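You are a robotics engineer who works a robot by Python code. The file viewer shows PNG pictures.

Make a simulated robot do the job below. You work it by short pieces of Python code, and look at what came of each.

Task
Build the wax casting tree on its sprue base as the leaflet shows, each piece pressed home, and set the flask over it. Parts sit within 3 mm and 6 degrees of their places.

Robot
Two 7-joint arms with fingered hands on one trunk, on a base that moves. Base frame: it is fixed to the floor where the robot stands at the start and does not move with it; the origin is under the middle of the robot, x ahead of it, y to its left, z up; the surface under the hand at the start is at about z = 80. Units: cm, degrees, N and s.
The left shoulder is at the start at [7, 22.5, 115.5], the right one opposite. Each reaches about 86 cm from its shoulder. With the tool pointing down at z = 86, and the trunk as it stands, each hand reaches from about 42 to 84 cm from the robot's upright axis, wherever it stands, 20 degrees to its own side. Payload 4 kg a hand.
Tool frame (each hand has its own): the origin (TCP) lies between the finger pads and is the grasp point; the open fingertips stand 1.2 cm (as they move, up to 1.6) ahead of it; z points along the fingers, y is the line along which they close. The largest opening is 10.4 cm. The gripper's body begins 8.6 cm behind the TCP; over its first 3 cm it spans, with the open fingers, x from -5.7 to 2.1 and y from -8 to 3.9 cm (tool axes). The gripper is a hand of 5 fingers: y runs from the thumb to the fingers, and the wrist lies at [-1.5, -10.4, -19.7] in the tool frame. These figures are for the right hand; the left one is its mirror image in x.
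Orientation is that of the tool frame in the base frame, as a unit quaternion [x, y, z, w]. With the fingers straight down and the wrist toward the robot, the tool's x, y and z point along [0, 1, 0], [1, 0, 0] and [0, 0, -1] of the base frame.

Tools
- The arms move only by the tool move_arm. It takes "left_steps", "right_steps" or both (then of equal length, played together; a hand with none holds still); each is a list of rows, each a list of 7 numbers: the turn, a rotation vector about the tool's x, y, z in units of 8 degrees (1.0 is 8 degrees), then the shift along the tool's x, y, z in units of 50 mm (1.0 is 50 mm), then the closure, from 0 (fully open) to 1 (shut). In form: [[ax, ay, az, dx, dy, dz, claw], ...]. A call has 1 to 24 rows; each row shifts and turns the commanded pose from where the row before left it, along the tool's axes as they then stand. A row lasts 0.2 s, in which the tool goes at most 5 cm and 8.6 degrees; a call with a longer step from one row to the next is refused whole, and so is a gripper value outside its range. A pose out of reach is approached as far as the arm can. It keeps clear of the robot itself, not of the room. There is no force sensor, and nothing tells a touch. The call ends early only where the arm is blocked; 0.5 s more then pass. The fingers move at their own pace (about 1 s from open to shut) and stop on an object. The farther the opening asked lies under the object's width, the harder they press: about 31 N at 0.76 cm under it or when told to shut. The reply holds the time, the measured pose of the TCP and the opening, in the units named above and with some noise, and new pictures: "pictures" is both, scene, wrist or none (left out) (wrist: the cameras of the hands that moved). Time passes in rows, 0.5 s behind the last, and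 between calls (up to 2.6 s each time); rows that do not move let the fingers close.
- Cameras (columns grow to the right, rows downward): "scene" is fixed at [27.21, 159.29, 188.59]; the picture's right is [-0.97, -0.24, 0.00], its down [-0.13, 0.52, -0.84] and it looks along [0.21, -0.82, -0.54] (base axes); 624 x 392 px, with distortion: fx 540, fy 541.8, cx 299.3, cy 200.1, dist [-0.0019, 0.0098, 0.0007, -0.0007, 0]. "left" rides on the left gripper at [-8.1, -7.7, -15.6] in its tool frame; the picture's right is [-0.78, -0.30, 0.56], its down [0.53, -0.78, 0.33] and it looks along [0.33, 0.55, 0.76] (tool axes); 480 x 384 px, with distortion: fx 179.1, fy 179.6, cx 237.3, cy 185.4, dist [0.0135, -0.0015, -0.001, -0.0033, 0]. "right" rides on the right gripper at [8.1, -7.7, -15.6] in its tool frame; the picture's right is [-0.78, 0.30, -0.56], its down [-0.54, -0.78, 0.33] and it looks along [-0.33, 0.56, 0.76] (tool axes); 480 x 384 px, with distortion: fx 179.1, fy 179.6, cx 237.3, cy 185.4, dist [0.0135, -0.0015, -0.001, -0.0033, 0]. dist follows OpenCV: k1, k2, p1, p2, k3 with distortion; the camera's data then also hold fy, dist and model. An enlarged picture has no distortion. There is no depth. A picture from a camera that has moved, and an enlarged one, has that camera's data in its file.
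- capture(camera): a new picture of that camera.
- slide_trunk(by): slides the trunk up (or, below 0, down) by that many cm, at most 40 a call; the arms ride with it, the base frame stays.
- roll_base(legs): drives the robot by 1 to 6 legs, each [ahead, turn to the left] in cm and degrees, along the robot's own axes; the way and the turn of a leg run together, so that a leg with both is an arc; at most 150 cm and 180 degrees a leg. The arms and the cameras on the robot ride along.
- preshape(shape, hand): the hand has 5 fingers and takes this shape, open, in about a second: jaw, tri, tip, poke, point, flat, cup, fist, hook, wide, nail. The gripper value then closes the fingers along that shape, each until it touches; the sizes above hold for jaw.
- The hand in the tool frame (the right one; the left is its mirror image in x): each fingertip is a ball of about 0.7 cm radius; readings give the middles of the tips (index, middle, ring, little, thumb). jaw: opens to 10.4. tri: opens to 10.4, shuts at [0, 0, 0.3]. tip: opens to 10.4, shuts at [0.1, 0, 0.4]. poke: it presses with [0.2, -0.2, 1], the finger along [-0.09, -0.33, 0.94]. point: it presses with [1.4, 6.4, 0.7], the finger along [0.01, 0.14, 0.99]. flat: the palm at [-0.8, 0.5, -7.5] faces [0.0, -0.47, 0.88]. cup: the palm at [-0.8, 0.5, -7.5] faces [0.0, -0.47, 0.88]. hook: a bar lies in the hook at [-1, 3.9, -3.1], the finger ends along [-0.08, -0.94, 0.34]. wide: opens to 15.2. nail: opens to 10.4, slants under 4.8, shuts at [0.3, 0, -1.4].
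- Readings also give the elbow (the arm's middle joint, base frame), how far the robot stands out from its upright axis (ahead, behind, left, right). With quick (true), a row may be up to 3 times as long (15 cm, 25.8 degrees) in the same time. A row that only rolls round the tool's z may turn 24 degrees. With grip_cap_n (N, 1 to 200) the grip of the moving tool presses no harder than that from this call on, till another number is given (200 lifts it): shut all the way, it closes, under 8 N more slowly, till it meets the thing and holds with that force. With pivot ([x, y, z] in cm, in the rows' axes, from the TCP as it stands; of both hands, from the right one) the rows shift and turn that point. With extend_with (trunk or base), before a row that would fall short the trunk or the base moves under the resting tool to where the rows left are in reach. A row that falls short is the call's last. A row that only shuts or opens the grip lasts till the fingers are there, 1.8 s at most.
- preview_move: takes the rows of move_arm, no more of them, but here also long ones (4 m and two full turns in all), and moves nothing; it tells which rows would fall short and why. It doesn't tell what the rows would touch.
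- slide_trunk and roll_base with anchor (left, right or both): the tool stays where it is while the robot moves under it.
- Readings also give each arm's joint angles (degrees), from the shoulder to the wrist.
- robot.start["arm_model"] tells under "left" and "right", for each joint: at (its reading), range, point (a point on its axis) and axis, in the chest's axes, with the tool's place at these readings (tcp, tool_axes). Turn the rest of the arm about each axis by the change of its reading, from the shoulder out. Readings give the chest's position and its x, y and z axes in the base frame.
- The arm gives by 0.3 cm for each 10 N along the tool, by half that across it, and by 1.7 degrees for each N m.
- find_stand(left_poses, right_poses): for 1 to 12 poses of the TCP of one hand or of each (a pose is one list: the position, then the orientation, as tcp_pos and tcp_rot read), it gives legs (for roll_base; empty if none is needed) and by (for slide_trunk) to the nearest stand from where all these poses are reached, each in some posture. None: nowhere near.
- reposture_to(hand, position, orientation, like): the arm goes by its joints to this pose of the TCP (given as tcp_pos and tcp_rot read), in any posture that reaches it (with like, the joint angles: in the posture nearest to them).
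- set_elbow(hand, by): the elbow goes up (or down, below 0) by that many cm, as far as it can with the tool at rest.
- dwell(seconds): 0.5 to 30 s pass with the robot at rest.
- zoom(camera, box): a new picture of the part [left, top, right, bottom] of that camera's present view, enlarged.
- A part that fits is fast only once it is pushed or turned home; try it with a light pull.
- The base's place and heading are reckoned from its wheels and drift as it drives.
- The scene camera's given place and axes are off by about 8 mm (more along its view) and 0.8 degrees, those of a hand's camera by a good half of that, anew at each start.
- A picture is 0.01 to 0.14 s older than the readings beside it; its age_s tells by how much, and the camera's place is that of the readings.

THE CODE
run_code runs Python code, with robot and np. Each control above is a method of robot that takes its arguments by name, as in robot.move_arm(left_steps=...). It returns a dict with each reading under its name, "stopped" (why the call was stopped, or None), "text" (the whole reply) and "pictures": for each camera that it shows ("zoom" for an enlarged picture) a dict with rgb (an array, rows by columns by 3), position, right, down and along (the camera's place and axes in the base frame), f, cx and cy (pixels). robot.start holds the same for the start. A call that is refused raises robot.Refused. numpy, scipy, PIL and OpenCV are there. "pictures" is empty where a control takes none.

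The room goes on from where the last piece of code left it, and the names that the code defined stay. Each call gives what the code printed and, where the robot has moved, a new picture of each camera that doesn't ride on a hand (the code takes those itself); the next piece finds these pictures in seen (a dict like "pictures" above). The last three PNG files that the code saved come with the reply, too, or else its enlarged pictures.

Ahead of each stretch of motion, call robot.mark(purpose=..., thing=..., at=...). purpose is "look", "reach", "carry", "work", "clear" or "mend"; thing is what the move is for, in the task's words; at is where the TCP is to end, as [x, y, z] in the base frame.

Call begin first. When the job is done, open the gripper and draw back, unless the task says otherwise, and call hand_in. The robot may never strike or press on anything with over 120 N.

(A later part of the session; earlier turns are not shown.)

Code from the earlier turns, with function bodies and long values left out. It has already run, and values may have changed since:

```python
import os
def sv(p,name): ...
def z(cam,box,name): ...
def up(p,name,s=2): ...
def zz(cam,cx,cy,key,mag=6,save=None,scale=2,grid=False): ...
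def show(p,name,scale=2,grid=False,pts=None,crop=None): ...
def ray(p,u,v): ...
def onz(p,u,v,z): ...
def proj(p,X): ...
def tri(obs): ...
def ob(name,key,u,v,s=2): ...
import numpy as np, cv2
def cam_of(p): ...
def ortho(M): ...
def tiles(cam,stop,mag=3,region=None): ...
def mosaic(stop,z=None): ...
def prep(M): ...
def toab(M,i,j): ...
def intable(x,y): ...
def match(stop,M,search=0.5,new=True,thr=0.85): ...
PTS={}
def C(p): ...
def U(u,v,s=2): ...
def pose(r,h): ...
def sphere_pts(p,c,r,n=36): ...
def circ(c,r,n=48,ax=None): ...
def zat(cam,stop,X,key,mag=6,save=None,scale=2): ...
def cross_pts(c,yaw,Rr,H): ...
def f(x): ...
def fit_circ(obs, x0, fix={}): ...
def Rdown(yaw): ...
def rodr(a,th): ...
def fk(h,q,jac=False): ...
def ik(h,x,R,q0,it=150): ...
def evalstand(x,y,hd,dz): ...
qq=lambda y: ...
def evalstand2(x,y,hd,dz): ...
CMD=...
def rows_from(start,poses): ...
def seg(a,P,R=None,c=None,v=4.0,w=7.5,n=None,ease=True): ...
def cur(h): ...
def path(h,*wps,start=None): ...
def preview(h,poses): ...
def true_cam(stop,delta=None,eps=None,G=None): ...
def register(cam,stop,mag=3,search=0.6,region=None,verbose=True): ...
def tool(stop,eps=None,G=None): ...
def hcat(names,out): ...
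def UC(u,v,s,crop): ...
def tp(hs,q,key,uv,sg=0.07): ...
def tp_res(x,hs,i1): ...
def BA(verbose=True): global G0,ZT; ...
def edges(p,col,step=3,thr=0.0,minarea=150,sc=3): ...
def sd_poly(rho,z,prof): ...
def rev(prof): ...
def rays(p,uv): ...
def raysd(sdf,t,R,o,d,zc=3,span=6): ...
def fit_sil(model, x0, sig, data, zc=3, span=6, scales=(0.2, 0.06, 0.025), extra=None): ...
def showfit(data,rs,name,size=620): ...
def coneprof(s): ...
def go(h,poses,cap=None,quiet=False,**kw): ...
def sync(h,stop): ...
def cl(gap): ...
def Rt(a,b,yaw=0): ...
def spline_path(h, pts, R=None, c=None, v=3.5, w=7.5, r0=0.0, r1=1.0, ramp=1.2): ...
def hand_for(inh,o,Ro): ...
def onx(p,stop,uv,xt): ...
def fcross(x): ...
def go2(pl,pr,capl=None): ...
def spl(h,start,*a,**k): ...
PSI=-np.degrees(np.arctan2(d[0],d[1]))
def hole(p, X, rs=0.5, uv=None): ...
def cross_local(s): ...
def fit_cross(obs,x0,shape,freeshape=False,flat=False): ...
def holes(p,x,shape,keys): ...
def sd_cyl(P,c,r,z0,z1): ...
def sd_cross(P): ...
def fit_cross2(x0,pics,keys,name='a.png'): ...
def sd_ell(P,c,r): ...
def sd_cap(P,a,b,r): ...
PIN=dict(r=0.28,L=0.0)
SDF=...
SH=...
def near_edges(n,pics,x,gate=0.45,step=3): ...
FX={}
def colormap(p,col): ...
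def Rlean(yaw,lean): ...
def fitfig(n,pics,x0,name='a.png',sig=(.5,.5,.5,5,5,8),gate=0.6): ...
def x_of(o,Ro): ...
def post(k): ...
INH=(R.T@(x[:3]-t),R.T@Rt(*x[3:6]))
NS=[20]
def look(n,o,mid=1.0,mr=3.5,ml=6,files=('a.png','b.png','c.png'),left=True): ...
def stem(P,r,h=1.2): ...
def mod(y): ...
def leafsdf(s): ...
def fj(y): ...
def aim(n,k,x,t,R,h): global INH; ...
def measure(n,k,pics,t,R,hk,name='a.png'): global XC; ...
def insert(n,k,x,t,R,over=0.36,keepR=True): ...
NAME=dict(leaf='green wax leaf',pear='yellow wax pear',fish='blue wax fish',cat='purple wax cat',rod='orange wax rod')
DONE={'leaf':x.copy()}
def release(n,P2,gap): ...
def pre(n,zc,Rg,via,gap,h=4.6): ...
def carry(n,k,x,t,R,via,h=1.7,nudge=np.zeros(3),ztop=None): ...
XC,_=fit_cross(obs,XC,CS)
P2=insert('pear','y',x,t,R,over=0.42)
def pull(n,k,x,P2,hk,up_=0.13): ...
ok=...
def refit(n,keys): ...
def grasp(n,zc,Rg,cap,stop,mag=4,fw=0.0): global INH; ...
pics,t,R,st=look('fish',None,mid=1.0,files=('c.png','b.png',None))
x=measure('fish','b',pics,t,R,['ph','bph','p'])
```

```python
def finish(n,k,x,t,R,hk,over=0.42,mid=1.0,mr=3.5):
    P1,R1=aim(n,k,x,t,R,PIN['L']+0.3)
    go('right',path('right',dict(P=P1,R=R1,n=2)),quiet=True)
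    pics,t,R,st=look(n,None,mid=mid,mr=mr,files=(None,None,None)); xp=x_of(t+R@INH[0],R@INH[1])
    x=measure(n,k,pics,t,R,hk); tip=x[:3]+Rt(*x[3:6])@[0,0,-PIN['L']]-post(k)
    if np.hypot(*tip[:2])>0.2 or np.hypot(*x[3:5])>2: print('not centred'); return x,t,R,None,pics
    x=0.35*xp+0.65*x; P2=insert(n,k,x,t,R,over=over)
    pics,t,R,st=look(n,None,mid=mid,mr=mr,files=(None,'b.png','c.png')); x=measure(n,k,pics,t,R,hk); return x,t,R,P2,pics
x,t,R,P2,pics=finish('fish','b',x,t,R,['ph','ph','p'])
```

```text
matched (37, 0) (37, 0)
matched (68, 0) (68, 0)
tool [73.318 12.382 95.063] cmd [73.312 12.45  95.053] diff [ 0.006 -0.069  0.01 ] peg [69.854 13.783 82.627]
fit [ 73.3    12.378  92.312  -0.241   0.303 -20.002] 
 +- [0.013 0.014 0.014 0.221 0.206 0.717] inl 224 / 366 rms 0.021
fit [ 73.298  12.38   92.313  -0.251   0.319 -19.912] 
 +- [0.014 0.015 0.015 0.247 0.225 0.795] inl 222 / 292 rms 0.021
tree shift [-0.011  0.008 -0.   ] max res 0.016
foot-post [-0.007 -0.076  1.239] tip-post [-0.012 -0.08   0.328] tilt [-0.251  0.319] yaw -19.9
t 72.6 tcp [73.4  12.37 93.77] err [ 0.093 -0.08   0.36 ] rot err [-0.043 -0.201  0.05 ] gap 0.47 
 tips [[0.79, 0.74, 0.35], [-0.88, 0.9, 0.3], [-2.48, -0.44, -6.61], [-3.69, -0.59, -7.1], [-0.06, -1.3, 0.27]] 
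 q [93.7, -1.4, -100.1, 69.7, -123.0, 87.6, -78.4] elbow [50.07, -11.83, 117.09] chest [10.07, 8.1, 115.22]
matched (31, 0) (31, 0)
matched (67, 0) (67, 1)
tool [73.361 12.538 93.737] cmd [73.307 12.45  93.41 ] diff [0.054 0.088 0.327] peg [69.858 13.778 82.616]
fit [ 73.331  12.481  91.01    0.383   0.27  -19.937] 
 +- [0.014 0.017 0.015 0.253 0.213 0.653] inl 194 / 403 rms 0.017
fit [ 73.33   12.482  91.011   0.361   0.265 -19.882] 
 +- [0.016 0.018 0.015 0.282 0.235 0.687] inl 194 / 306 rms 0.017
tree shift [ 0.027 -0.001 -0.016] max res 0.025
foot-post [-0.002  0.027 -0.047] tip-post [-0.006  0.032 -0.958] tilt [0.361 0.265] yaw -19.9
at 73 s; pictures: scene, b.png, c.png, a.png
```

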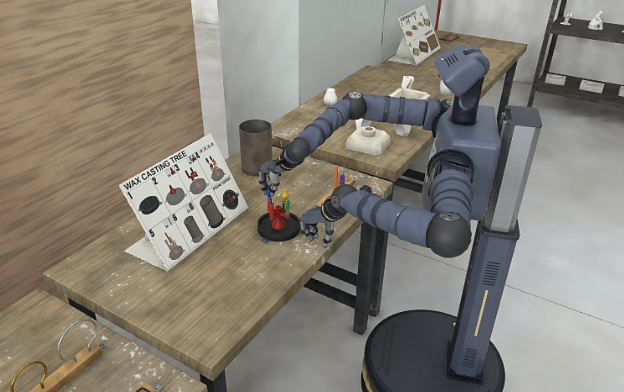

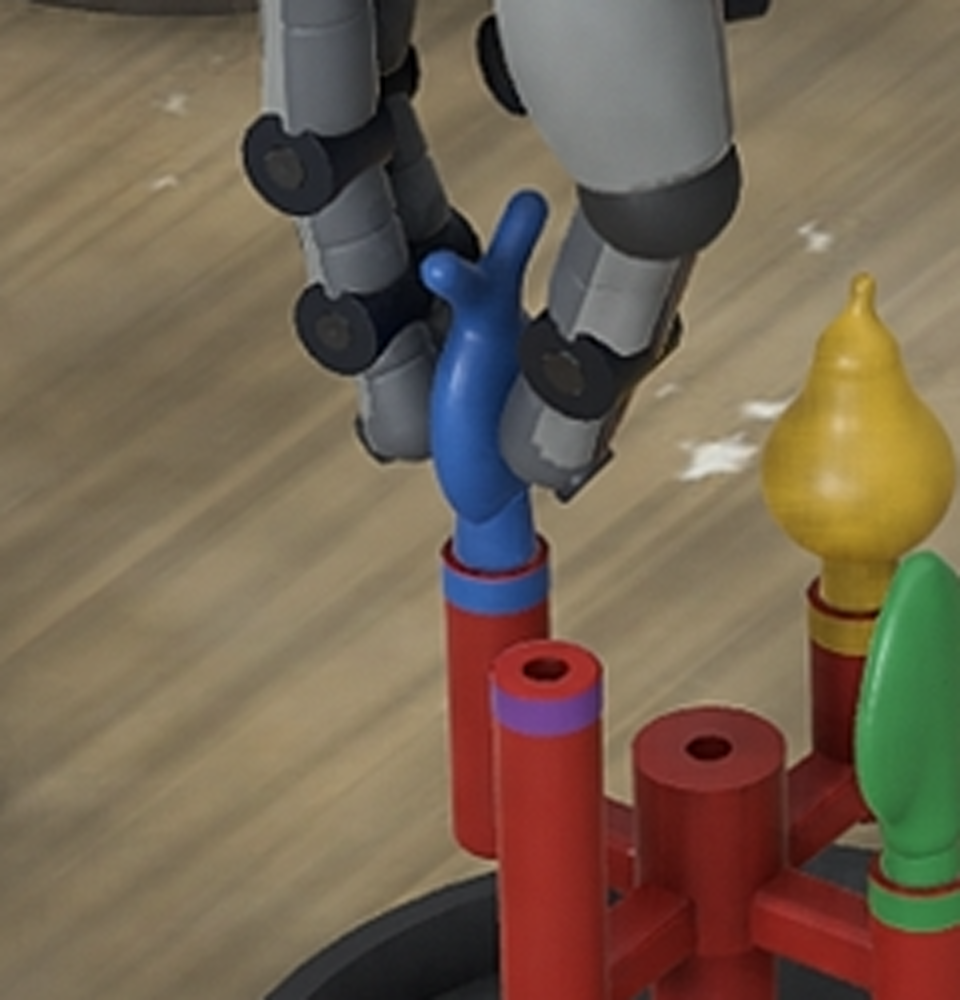

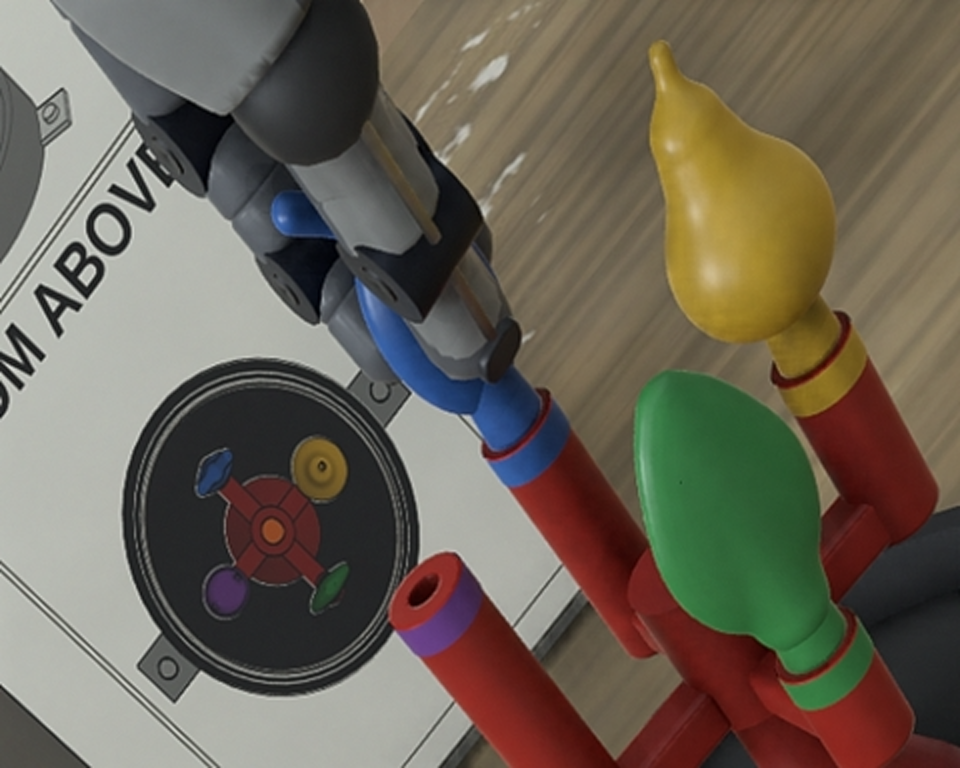

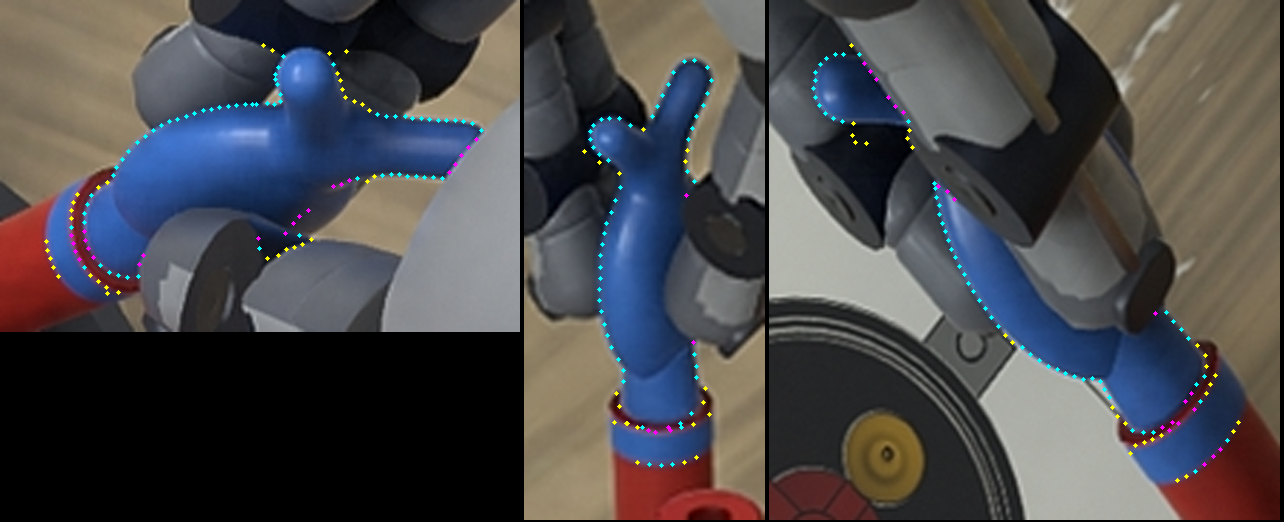

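```python
ok=pull('fish','b',x,P2,['ph','ph','p'])
if ok:
    release('fish',P2-[0,0,0.04],3.0)
    Rg=Rdown(PSI); G,ps,ok=pre('cat',2.15,Rg,[P2+[0,0,5.3],[68,0,98.5],[60,-18,96]],3.8)
    if ok:
        robot.mark(purpose="reach",thing=NAME['cat'],at=[float(v) for v in G]); r=go('right',ps)
        register('right','R34',search=0.6); sync('right','R34')
        p=zat('right','R34',FX['cat'][:3]+[0,0,4],'r34_cat',mag=3,save='a.png'); q=zat('scene','S0',FX['cat'][:3]+[0,0,5],'s34_rack',save='b.png')
```

```text
matched (32, 0) (32, 1)
matched (69, 0) (69, 0)
tool [73.321 12.525 93.804] cmd [73.307 12.45  93.96 ] diff [ 0.014  0.075 -0.156] peg [69.854 13.776 82.621]
fit [ 73.302  12.476  91.031   0.279  -0.062 -19.794] 
 +- [0.013 0.016 0.014 0.245 0.203 0.654] inl 197 / 408 rms 0.019
fit [ 73.301  12.477  91.032   0.276  -0.043 -19.752] 
 +- [0.015 0.018 0.015 0.278 0.233 0.693] inl 198 / 313 rms 0.019
tree shift [-0.028 -0.004  0.002] max res 0.013
foot-post [-0.003  0.025 -0.029] tip-post [-0.003  0.03  -0.94 ] tilt [ 0.276 -0.043] yaw -19.8
rise 0.018 pull N 5.2
gap 1.65
17 every row is in reach
right fingertips at the last pose, as now bent (base frame): [[55.3, -16.4, 88.9], [54.7, -18.0, 88.9], [51.8, -18.7, 95.6], [51.4, -19.8, 96.1], [51.2, -15.9, 89.0]]
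t 78.3 tcp [ 53.23 -16.65  89.15] err [ 0.148 -0.231 -0.18 ] rot err [-0.054 -0.32   0.081] gap 3.74 
 tips [[0.89, 2.7, 0.4], [-0.88, 2.61, 0.41], [-2.6, -0.68, -5.57], [-3.6, -0.86, -6.27], [0.04, -2.74, 0.25]] 
 q [89.4, 63.8, -105.4, 138.1, -139.6, 84.1, -80.6] elbow [33.08, -43.36, 114.92] chest [10.14, 8.07, 115.61]
ZT 80.071 +- 0.034 G [ 0.087  0.105 -0.143] 162 features; peg [69.857 13.778 82.622]
R34 61 med 0.29 [-0.004  0.073 -0.034 -0.053  0.038  0.014]
matched (62, 0) (61, 1)
seen tool [ 53.188 -16.378  89.262] minus cmd [ 0.106  0.042 -0.068] rot [-0.072 -0.366  0.145]
at 78 s; pictures: scene, c.png, a.png, b.png
```

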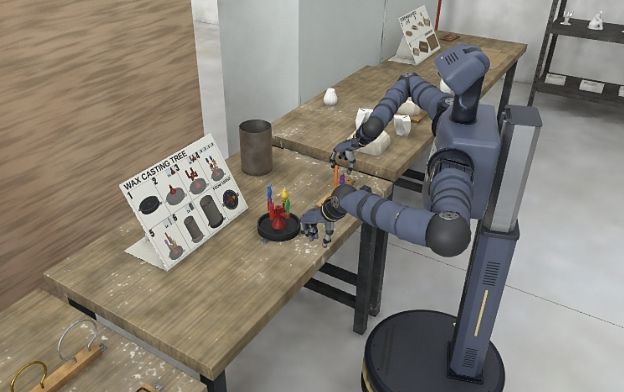

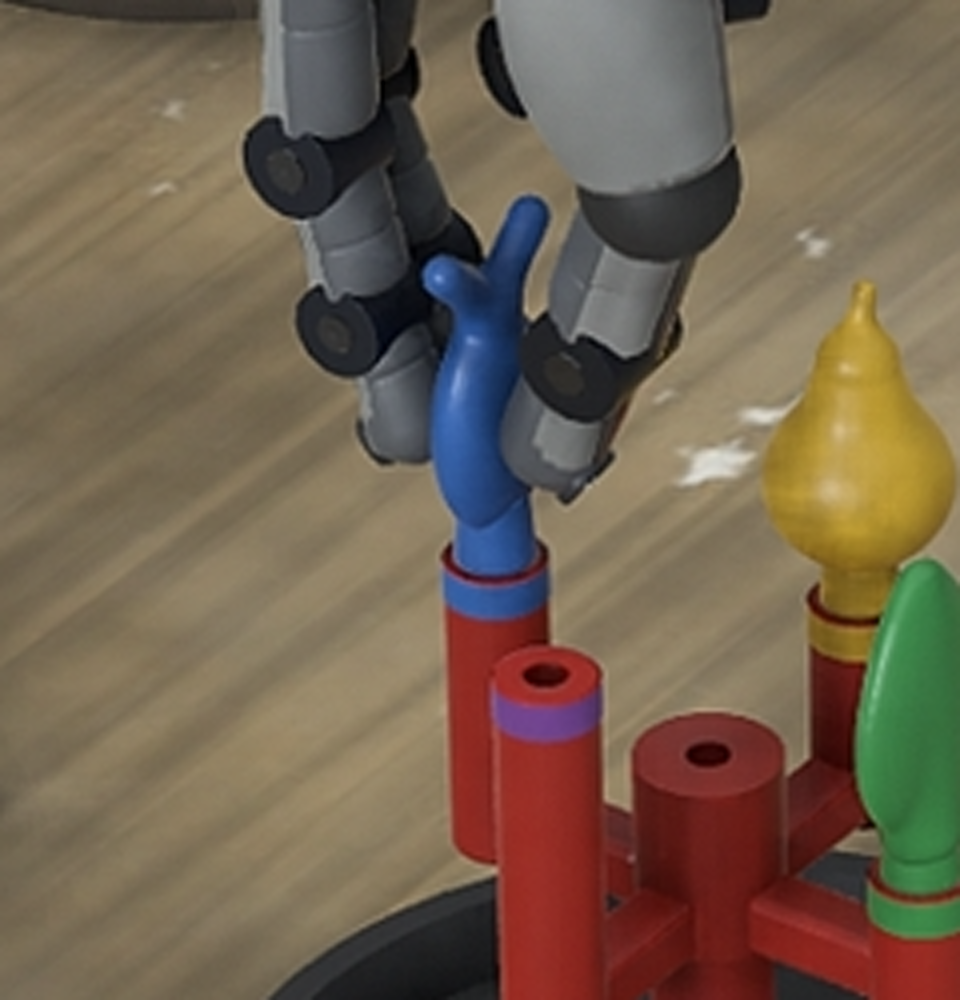

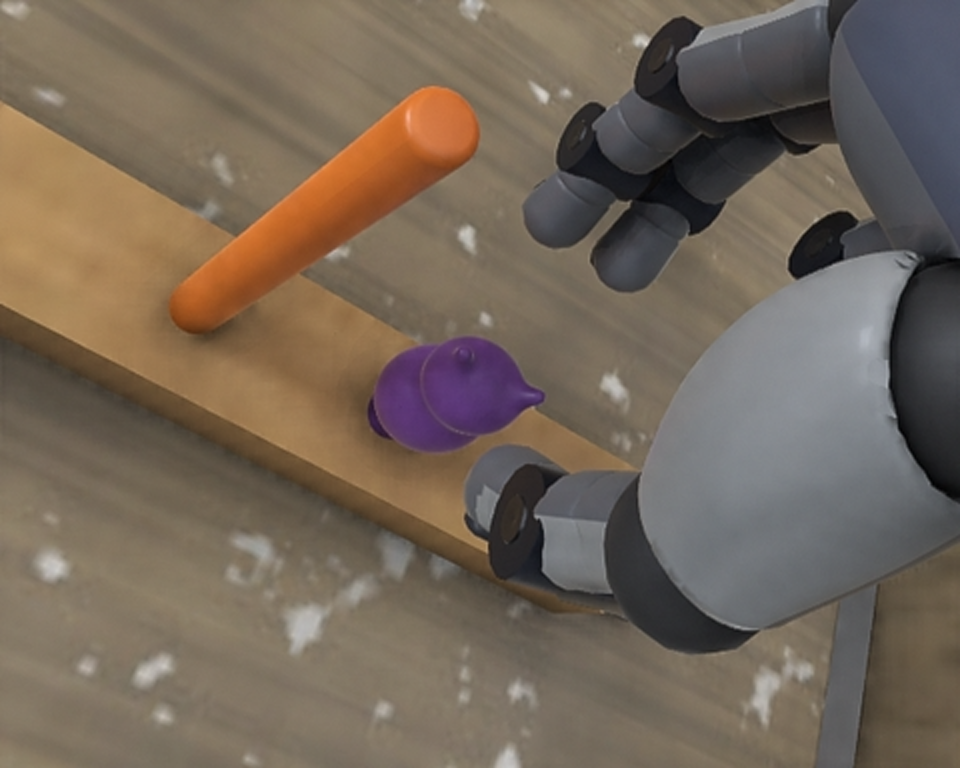

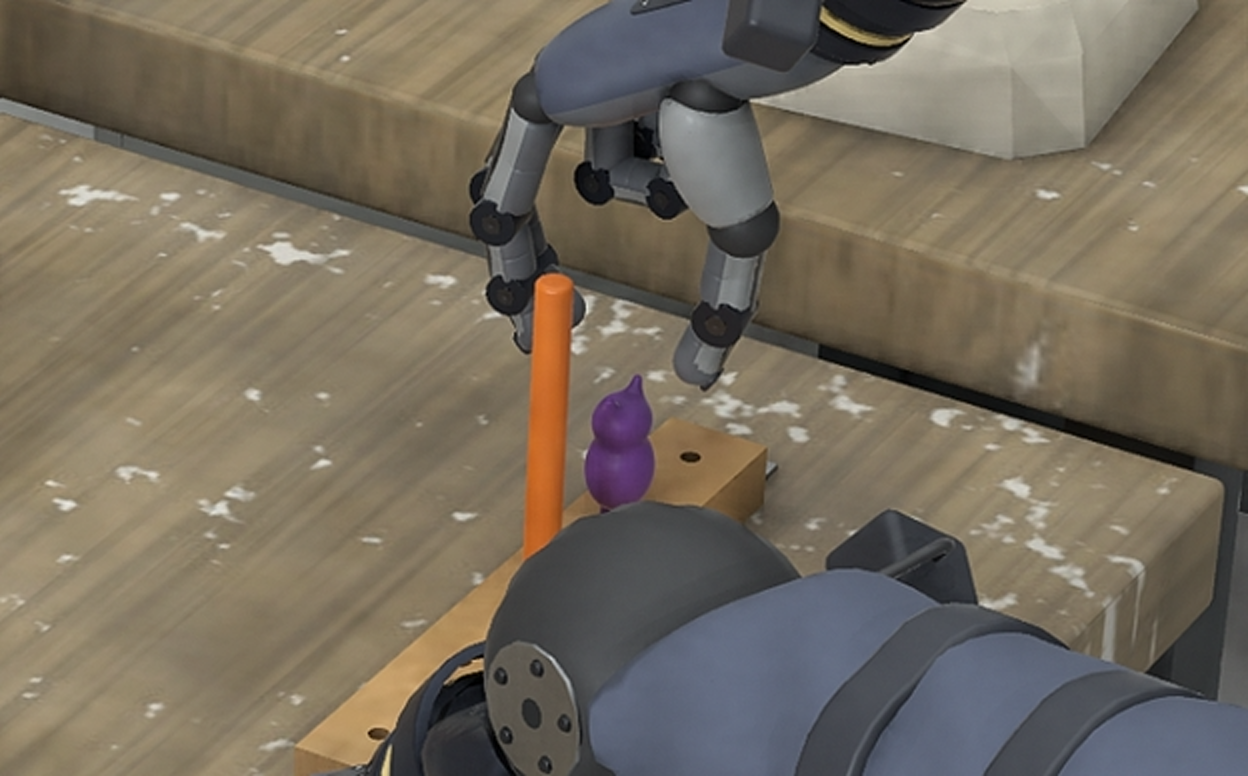

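```python
refit('cat',['r34_cat','s34_rack','r30_pear','r_rack2','s12_rack']); refit('rod',['r34_cat','s34_rack','s12_rack','r_rack2'])
x,t,R=grasp('cat',2.15,Rdown(PSI),15,'R35',fw=0.17)
```

```text
fit [ 53.099 -16.39   82.202   0.199  -0.066 -19.134   0.539   2.145   1.084   1.215   1.472   3.842   0.93    1.097   0.932   4.924   0.861] 
 +- [0.014 0.024 0.    0.467 0.287 1.551 0.015 0.023 0.009 0.014 0.035 0.025 0.013 0.018 0.035 0.031 0.029] inl 234 / 247 rms 0.014
fit [ 54.732 -11.676  82.202  -0.047  -0.037 -19.045   0.586  11.149] 
 +- [0.008 0.012 0.    0.088 0.062 0.    0.003 0.016] inl 371 / 381 rms 0.014
t 81.0 tcp [ 53.25 -16.58  84.73] err [-0.01  -0.135 -0.002] rot err [-0.226  0.12   0.081] gap 1.4 
 tips [[0.73, 1.32, 0.45], [-0.91, 1.04, 0.41], [-2.53, -0.76, -6.03], [-3.61, -0.83, -6.6], [0.06, -1.49, 0.19]] 
 q [83.6, 61.9, -109.6, 134.6, -147.7, 80.5, -77.3] elbow [33.52, -42.88, 113.34] chest [10.18, 8.05, 115.94]
matched (50, 0) (50, 0)
tool [ 53.235 -16.479  84.747] diff [-0.025 -0.034  0.015]
fit [ 53.162 -16.41   82.27    0.627   5.887 -24.118] 
 +- [0.022 0.026 0.031 0.499 0.431 2.395] inl 91 / 116 rms 0.019
fit [ 53.142 -16.398  82.304   0.427   6.224 -26.485] 
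 +- [0.022 0.026 0.028 0.474 0.346 1.396] inl 127 / 157 rms 0.017
in hand [ 0.056 -0.111  2.443]
at 81 s; pictures: scene, a.png, c.png
```

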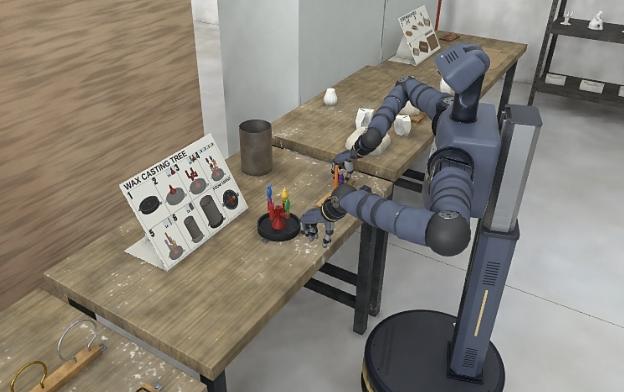

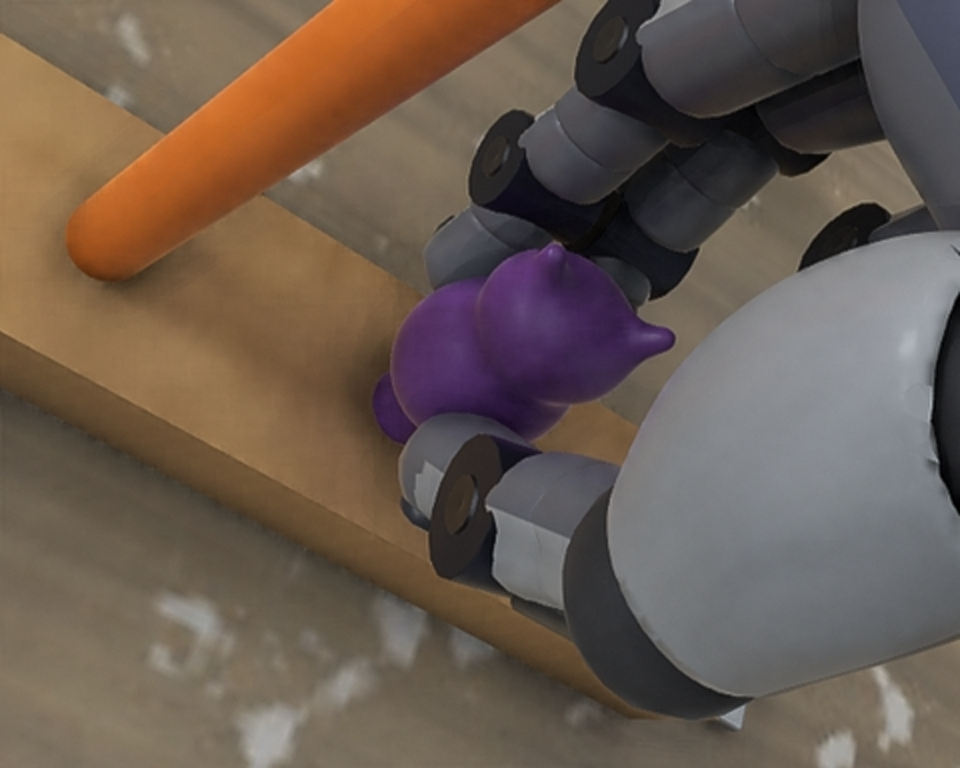

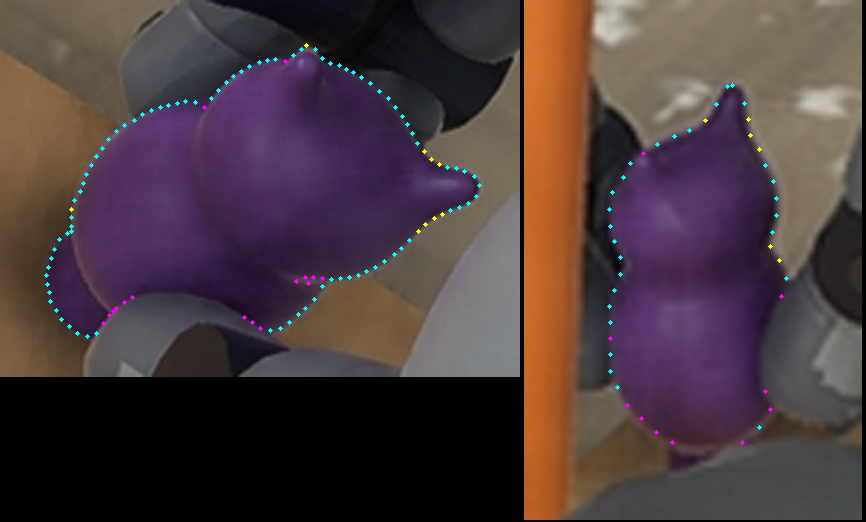

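```python
carry('cat','p',x,t,R,[t+[0,0,4],[61,-19,95],[68,2,101]],nudge=R@[0,-0.08,0],ztop=101)
pics,t,R,st=look('cat',None,mid=1.0,files=('c.png','b.png',None))
x=measure('cat','p',pics,t,R,['h','h',''])
```

```text
21 every row is in reach
 [70.982 17.136 96.496]
t 85.7 tcp [71.   17.03 96.46] err [ 0.018 -0.106 -0.036] rot err [ 0.17   0.302 -0.121] gap 1.31 
 tips [[0.91, 1.34, 0.39], [-0.91, 1.04, 0.41], [-2.6, -0.4, -6.6], [-3.7, -0.52, -7.18], [-0.07, -1.51, 0.22]] 
 q [95.3, -1.5, -98.0, 77.1, -125.9, 83.6, -84.8] elbow [49.83, -11.77, 118.79] chest [10.13, 8.21, 115.78]
matched (52, 0) (53, 0)
matched (69, 0) (69, 0)
tool [70.942 17.121 96.549] cmd [70.982 17.136 96.496] diff [-0.04  -0.016  0.053] peg [69.855 13.782 82.625]
fit [ 71.058  17.211  94.107  -0.358  -0.09  -20.065] 
 +- [0.013 0.014 0.013 0.268 0.23  1.407] inl 223 / 357 rms 0.02
fit [ 71.059  17.213  94.108  -0.4    -0.142 -20.271] 
 +- [0.014 0.015 0.014 0.293 0.252 1.554] inl 223 / 294 rms 0.021
tree shift [ 0.004 -0.002  0.001] max res 0.002
foot-post [-0.091 -0.004  1.75 ] tip-post [-0.089 -0.011  0.839] tilt [-0.4   -0.142] yaw -20.3
at 86 s; pictures: scene, c.png, b.png, a.png
```

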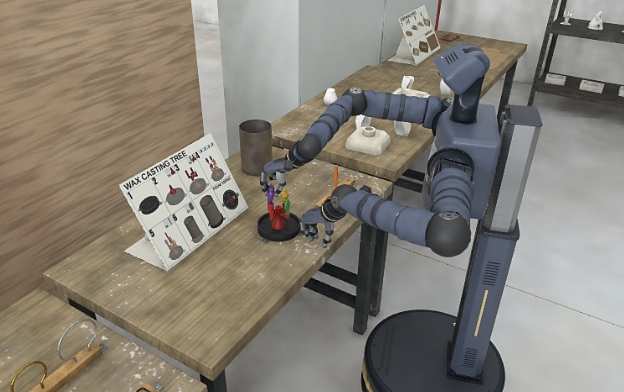

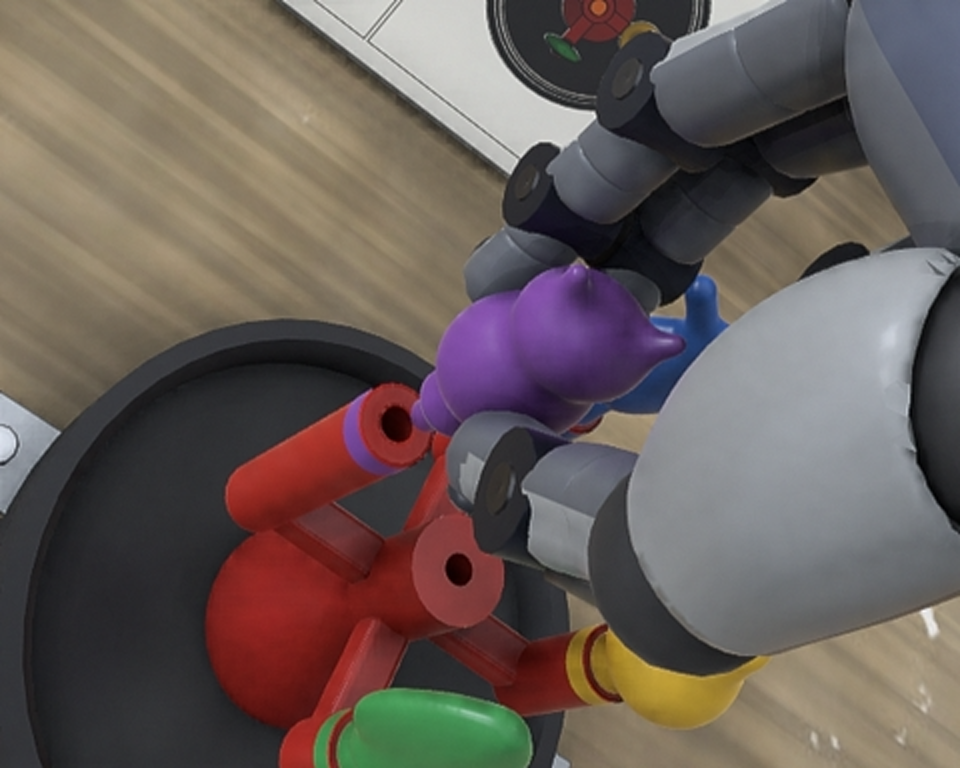

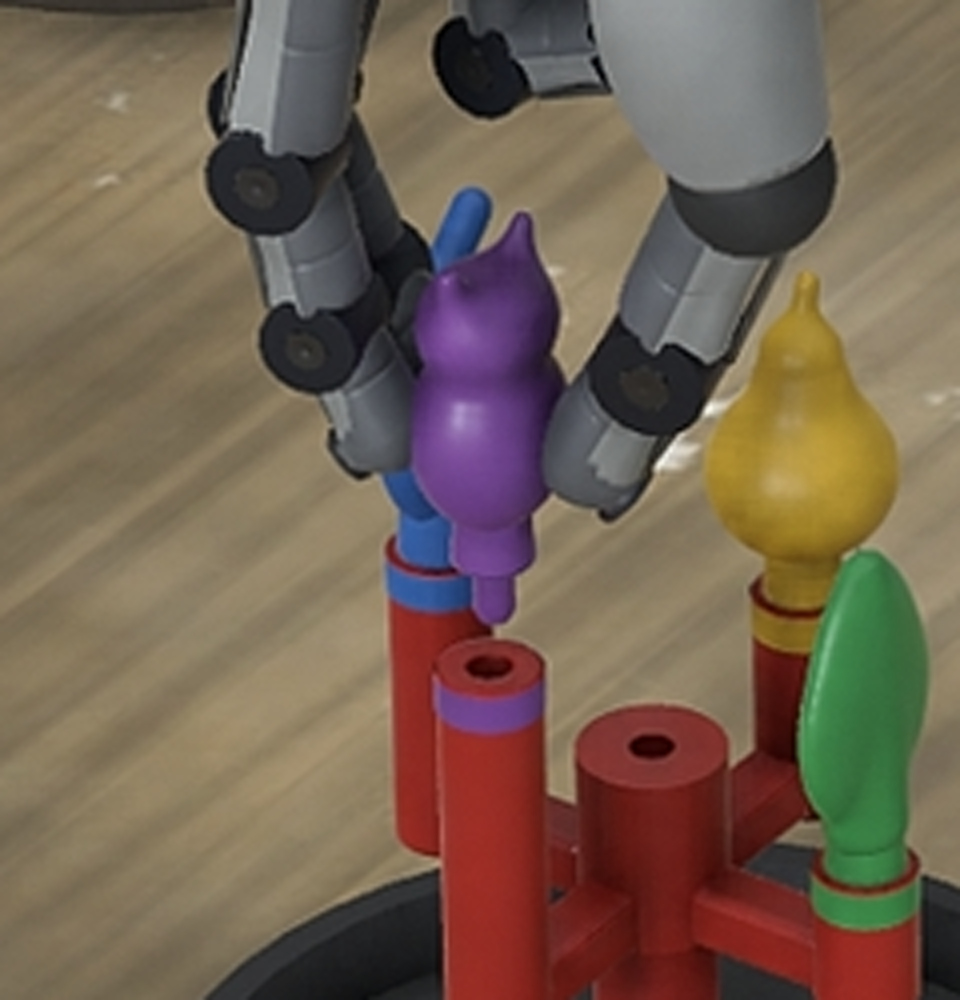

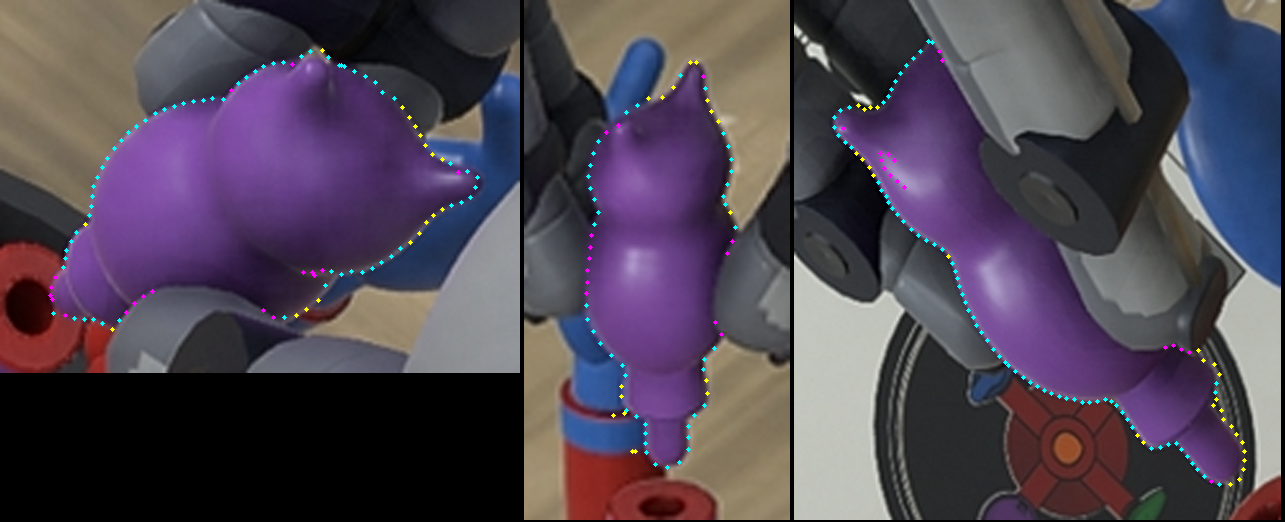

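```python
e1=tri([(pics[0],*U(575,274)),(pics[1],*UC(449,283,4,(190,70)))]); e2=tri([(pics[0],*U(675,343)),(pics[1],*UC(522,221,4,(190,70)))]); d=e1[0]-e2[0]; print(e1,e2,'ears yaw',-np.degrees(np.arctan2(d[0],d[1])))
print('hole',tri([(pp,*hole(pp,post('p'))) for pp in pics[1:]]+[(pics[0],*U(398,423))]),post('p'))
P2=insert('cat','p',x,t,R,over=0.42)
pics,t,R,st=look('cat',None,mid=1.0,files=(None,'b.png','c.png'))
x=measure('cat','p',pics,t,R,['h','h',''])
```

```text
(array([71.291, 18.135, 99.059]), [0.007, 0.007]) (array([70.777, 16.383, 99.093]), [0.011, 0.011]) ears yaw -16.372769809164414
hole (array([71.176, 17.206, 92.344]), [0.007, 0.026, 0.023]) [71.15  17.217 92.358]
t 87.6 tcp [71.17 17.04 94.64] err [ 0.13  -0.067  0.261] rot err [-0.22  -0.371  0.049] gap 1.32 
 tips [[0.91, 1.34, 0.39], [-0.91, 1.04, 0.41], [-2.6, -0.4, -6.6], [-3.7, -0.52, -7.18], [-0.07, -1.51, 0.22]] 
 q [93.6, -1.6, -99.4, 76.7, -127.5, 81.8, -84.0] elbow [50.02, -11.92, 117.72] chest [10.16, 8.17, 115.65]
matched (45, 0) (46, 0)
matched (69, 0) (70, 0)
tool [71.06 17.16 94.68] cmd [71.04  17.107 94.379] diff [0.02  0.053 0.301] peg [69.853 13.78  82.623]
fit [ 71.138  17.323  92.327   0.913   0.231 -18.314] 
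 +- [0.019 0.018 0.014 0.323 0.312 1.452] inl 192 / 397 rms 0.02
fit [ 71.138  17.324  92.336   0.916   0.198 -17.904] 
 +- [0.022 0.02  0.016 0.363 0.362 1.575] inl 190 / 310 rms 0.02
tree shift [ 0.06  -0.019 -0.001] max res 0.154
foot-post [-0.071  0.127 -0.021] tip-post [-0.074  0.141 -0.932] tilt [0.916 0.198] yaw -17.9
at 88 s; pictures: scene, b.png, c.png, a.png
```

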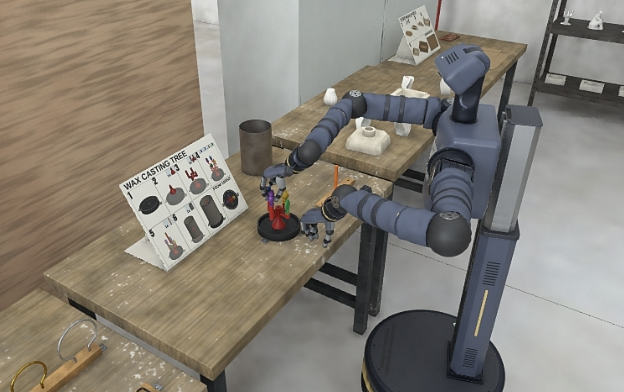

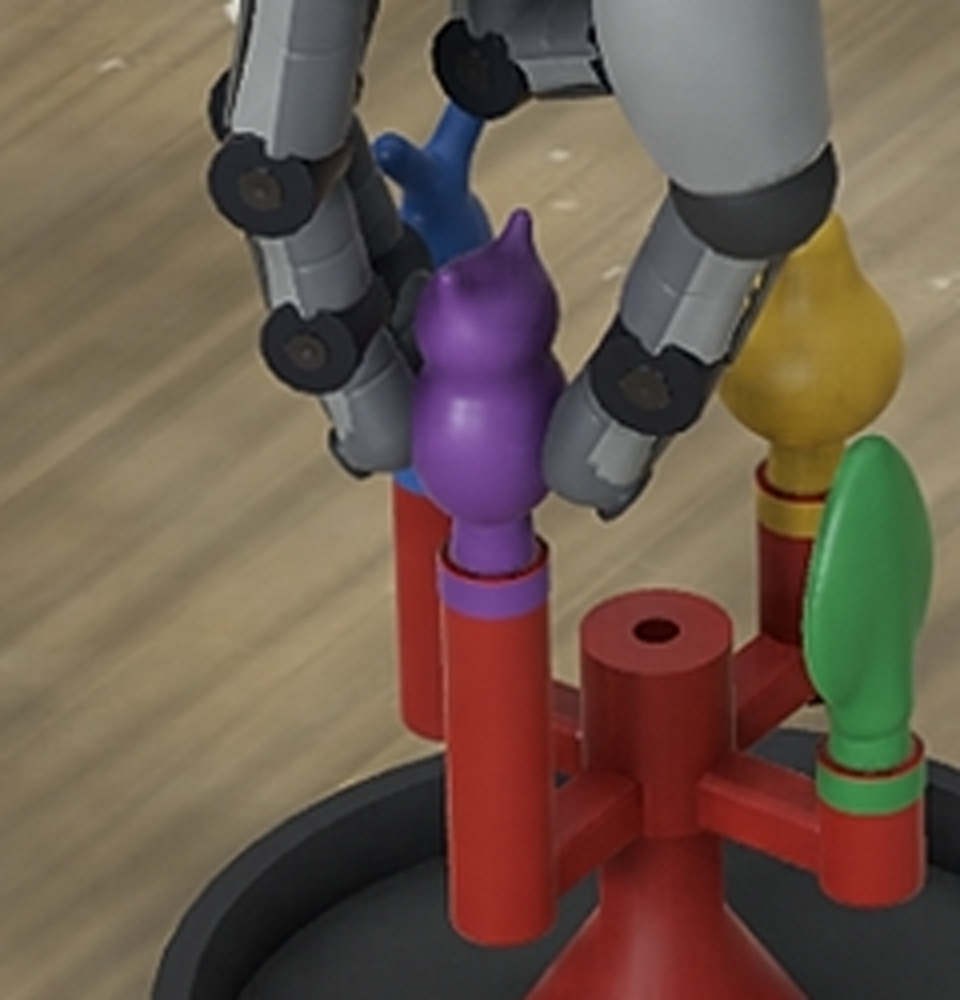

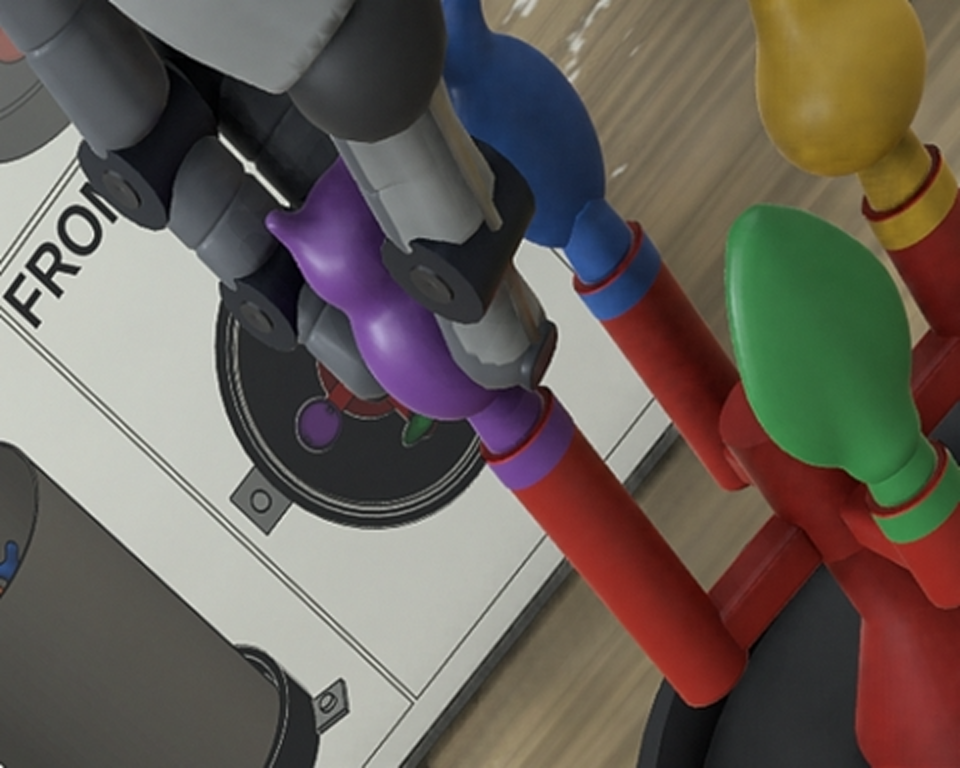

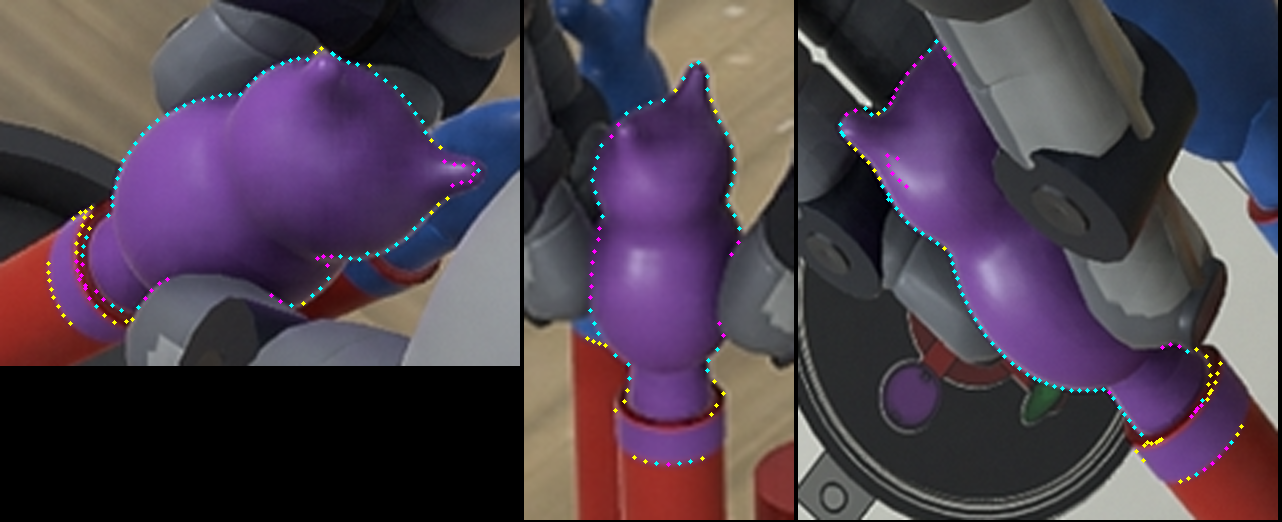

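```python
XC[:3]-=[0.06,-0.019,-0.001]
k=NS[0]; Rx=Rt(*x[3:6]); ears=[x[:3]+Rx@[0,s*0.86,4.92] for s in (1,-1)]; mid=(ears[0]+ears[1])/2
pe=[zat('right',f'R{k}',mid,'e1',mag=6),zat('scene','S0',mid,'e2'),zat('left',f'L{k}',mid,'e3',mag=6)]
for pp,nm,cr,s in zip(pe,['t1.png','t2.png','t3.png'],[(140,92,340,292),(272,154,352,234),(160,112,320,272)],[3,8,4]): show(pp,nm,s,pts=np.vstack([sphere_pts(pp,e,0.17,16) for e in ears]),crop=cr)
hcat(['t1.png','t2.png','t3.png'],'a.png')
```

```text
at 88 s; pictures: a.png
```

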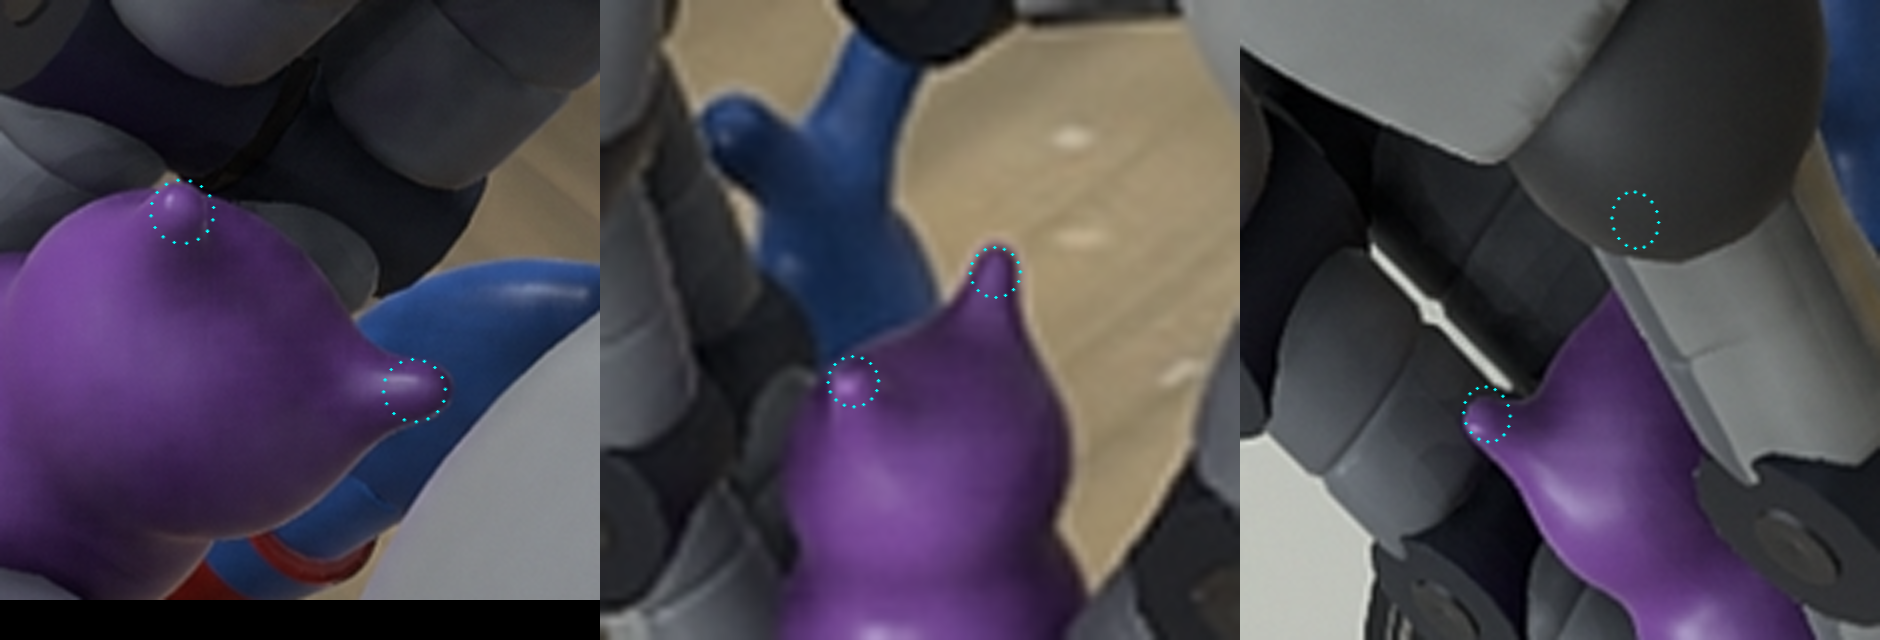

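```python
ok=pull('cat','p',x,P2,['','h',''])
if ok:
    release('cat',P2-[0,0,0.04],3.4)
    Rg=Rdown(PSI); G,ps,ok=pre('rod',9.6,Rg,[P2+[0,0,5.0],[62,0,100]],2.8,h=3.4)
    if ok:
        robot.mark(purpose="reach",thing=NAME['rod'],at=[float(v) for v in G]); r=go('right',ps)
        c_=dict(CMD['right']); register('right','R36',search=0.6); sync('right','R36'); CMD['right']['p']=0.5*(CMD['right']['p']+c_['p'])
        p=zat('right','R36',FX['rod'][:3]+[0,0,8],'r36_rod',mag=3,save='a.png'); q=zat('scene','S0',FX['rod'][:3]+[0,0,9],'s36_rack',save='b.png')
```

```text
matched (45, 0) (46, 0)
matched (70, 0) (70, 0)
tool [71.061 17.09  94.783] cmd [71.04  17.107 94.929] diff [ 0.021 -0.017 -0.145] peg [69.854 13.775 82.623]
fit [ 71.073  17.317  92.34    1.876   1.285 -19.426] 
 +- [0.022 0.019 0.015 0.346 0.359 1.423] inl 190 / 401 rms 0.022
fit [ 71.117  17.297  92.349   1.598   0.665 -19.157] 
 +- [0.021 0.019 0.017 0.334 0.343 1.465] inl 185 / 319 rms 0.02
tree shift [ 0.002 -0.008  0.012] max res 0.004
foot-post [-0.035  0.088 -0.021] tip-post [-0.045  0.113 -0.932] tilt [1.598 0.665] yaw -19.2
rise 0.001 pull N 4.8
gap 3.57
15 every row is in reach
right fingertips at the last pose, as now bent (base frame): [[57.4, -11.8, 95.2], [56.8, -13.5, 95.2], [53.5, -14.0, 101.2], [52.8, -15.0, 101.8], [52.4, -11.0, 95.3]]
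t 94.3 tcp [ 54.92 -12.01  95.44] err [ 0.188 -0.334 -0.142] rot err [-0.067  0.093  0.24 ] gap 2.81 
 tips [[0.91, 2.08, 0.32], [-0.93, 2.13, 0.46], [-2.54, -0.73, -5.49], [-3.63, -0.8, -6.16], [0.0, -2.22, 0.34]] 
 q [96.9, 53.9, -99.0, 135.5, -125.9, 91.5, -79.2] elbow [37.65, -40.38, 118.14] chest [10.23, 8.04, 115.79]
ZT 80.072 +- 0.033 G [ 0.082  0.113 -0.15 ] 163 features; peg [69.853 13.774 82.623]
R36 73 med 0.28 [-0.018  0.009  0.064 -0.     0.098  0.011]
matched (73, 0) (73, 1)
seen tool [ 54.885 -11.846  95.525] minus cmd [ 0.153 -0.17  -0.056] rot [0.065 0.014 0.218]
at 94 s; pictures: scene, c.png, a.png, b.png
```

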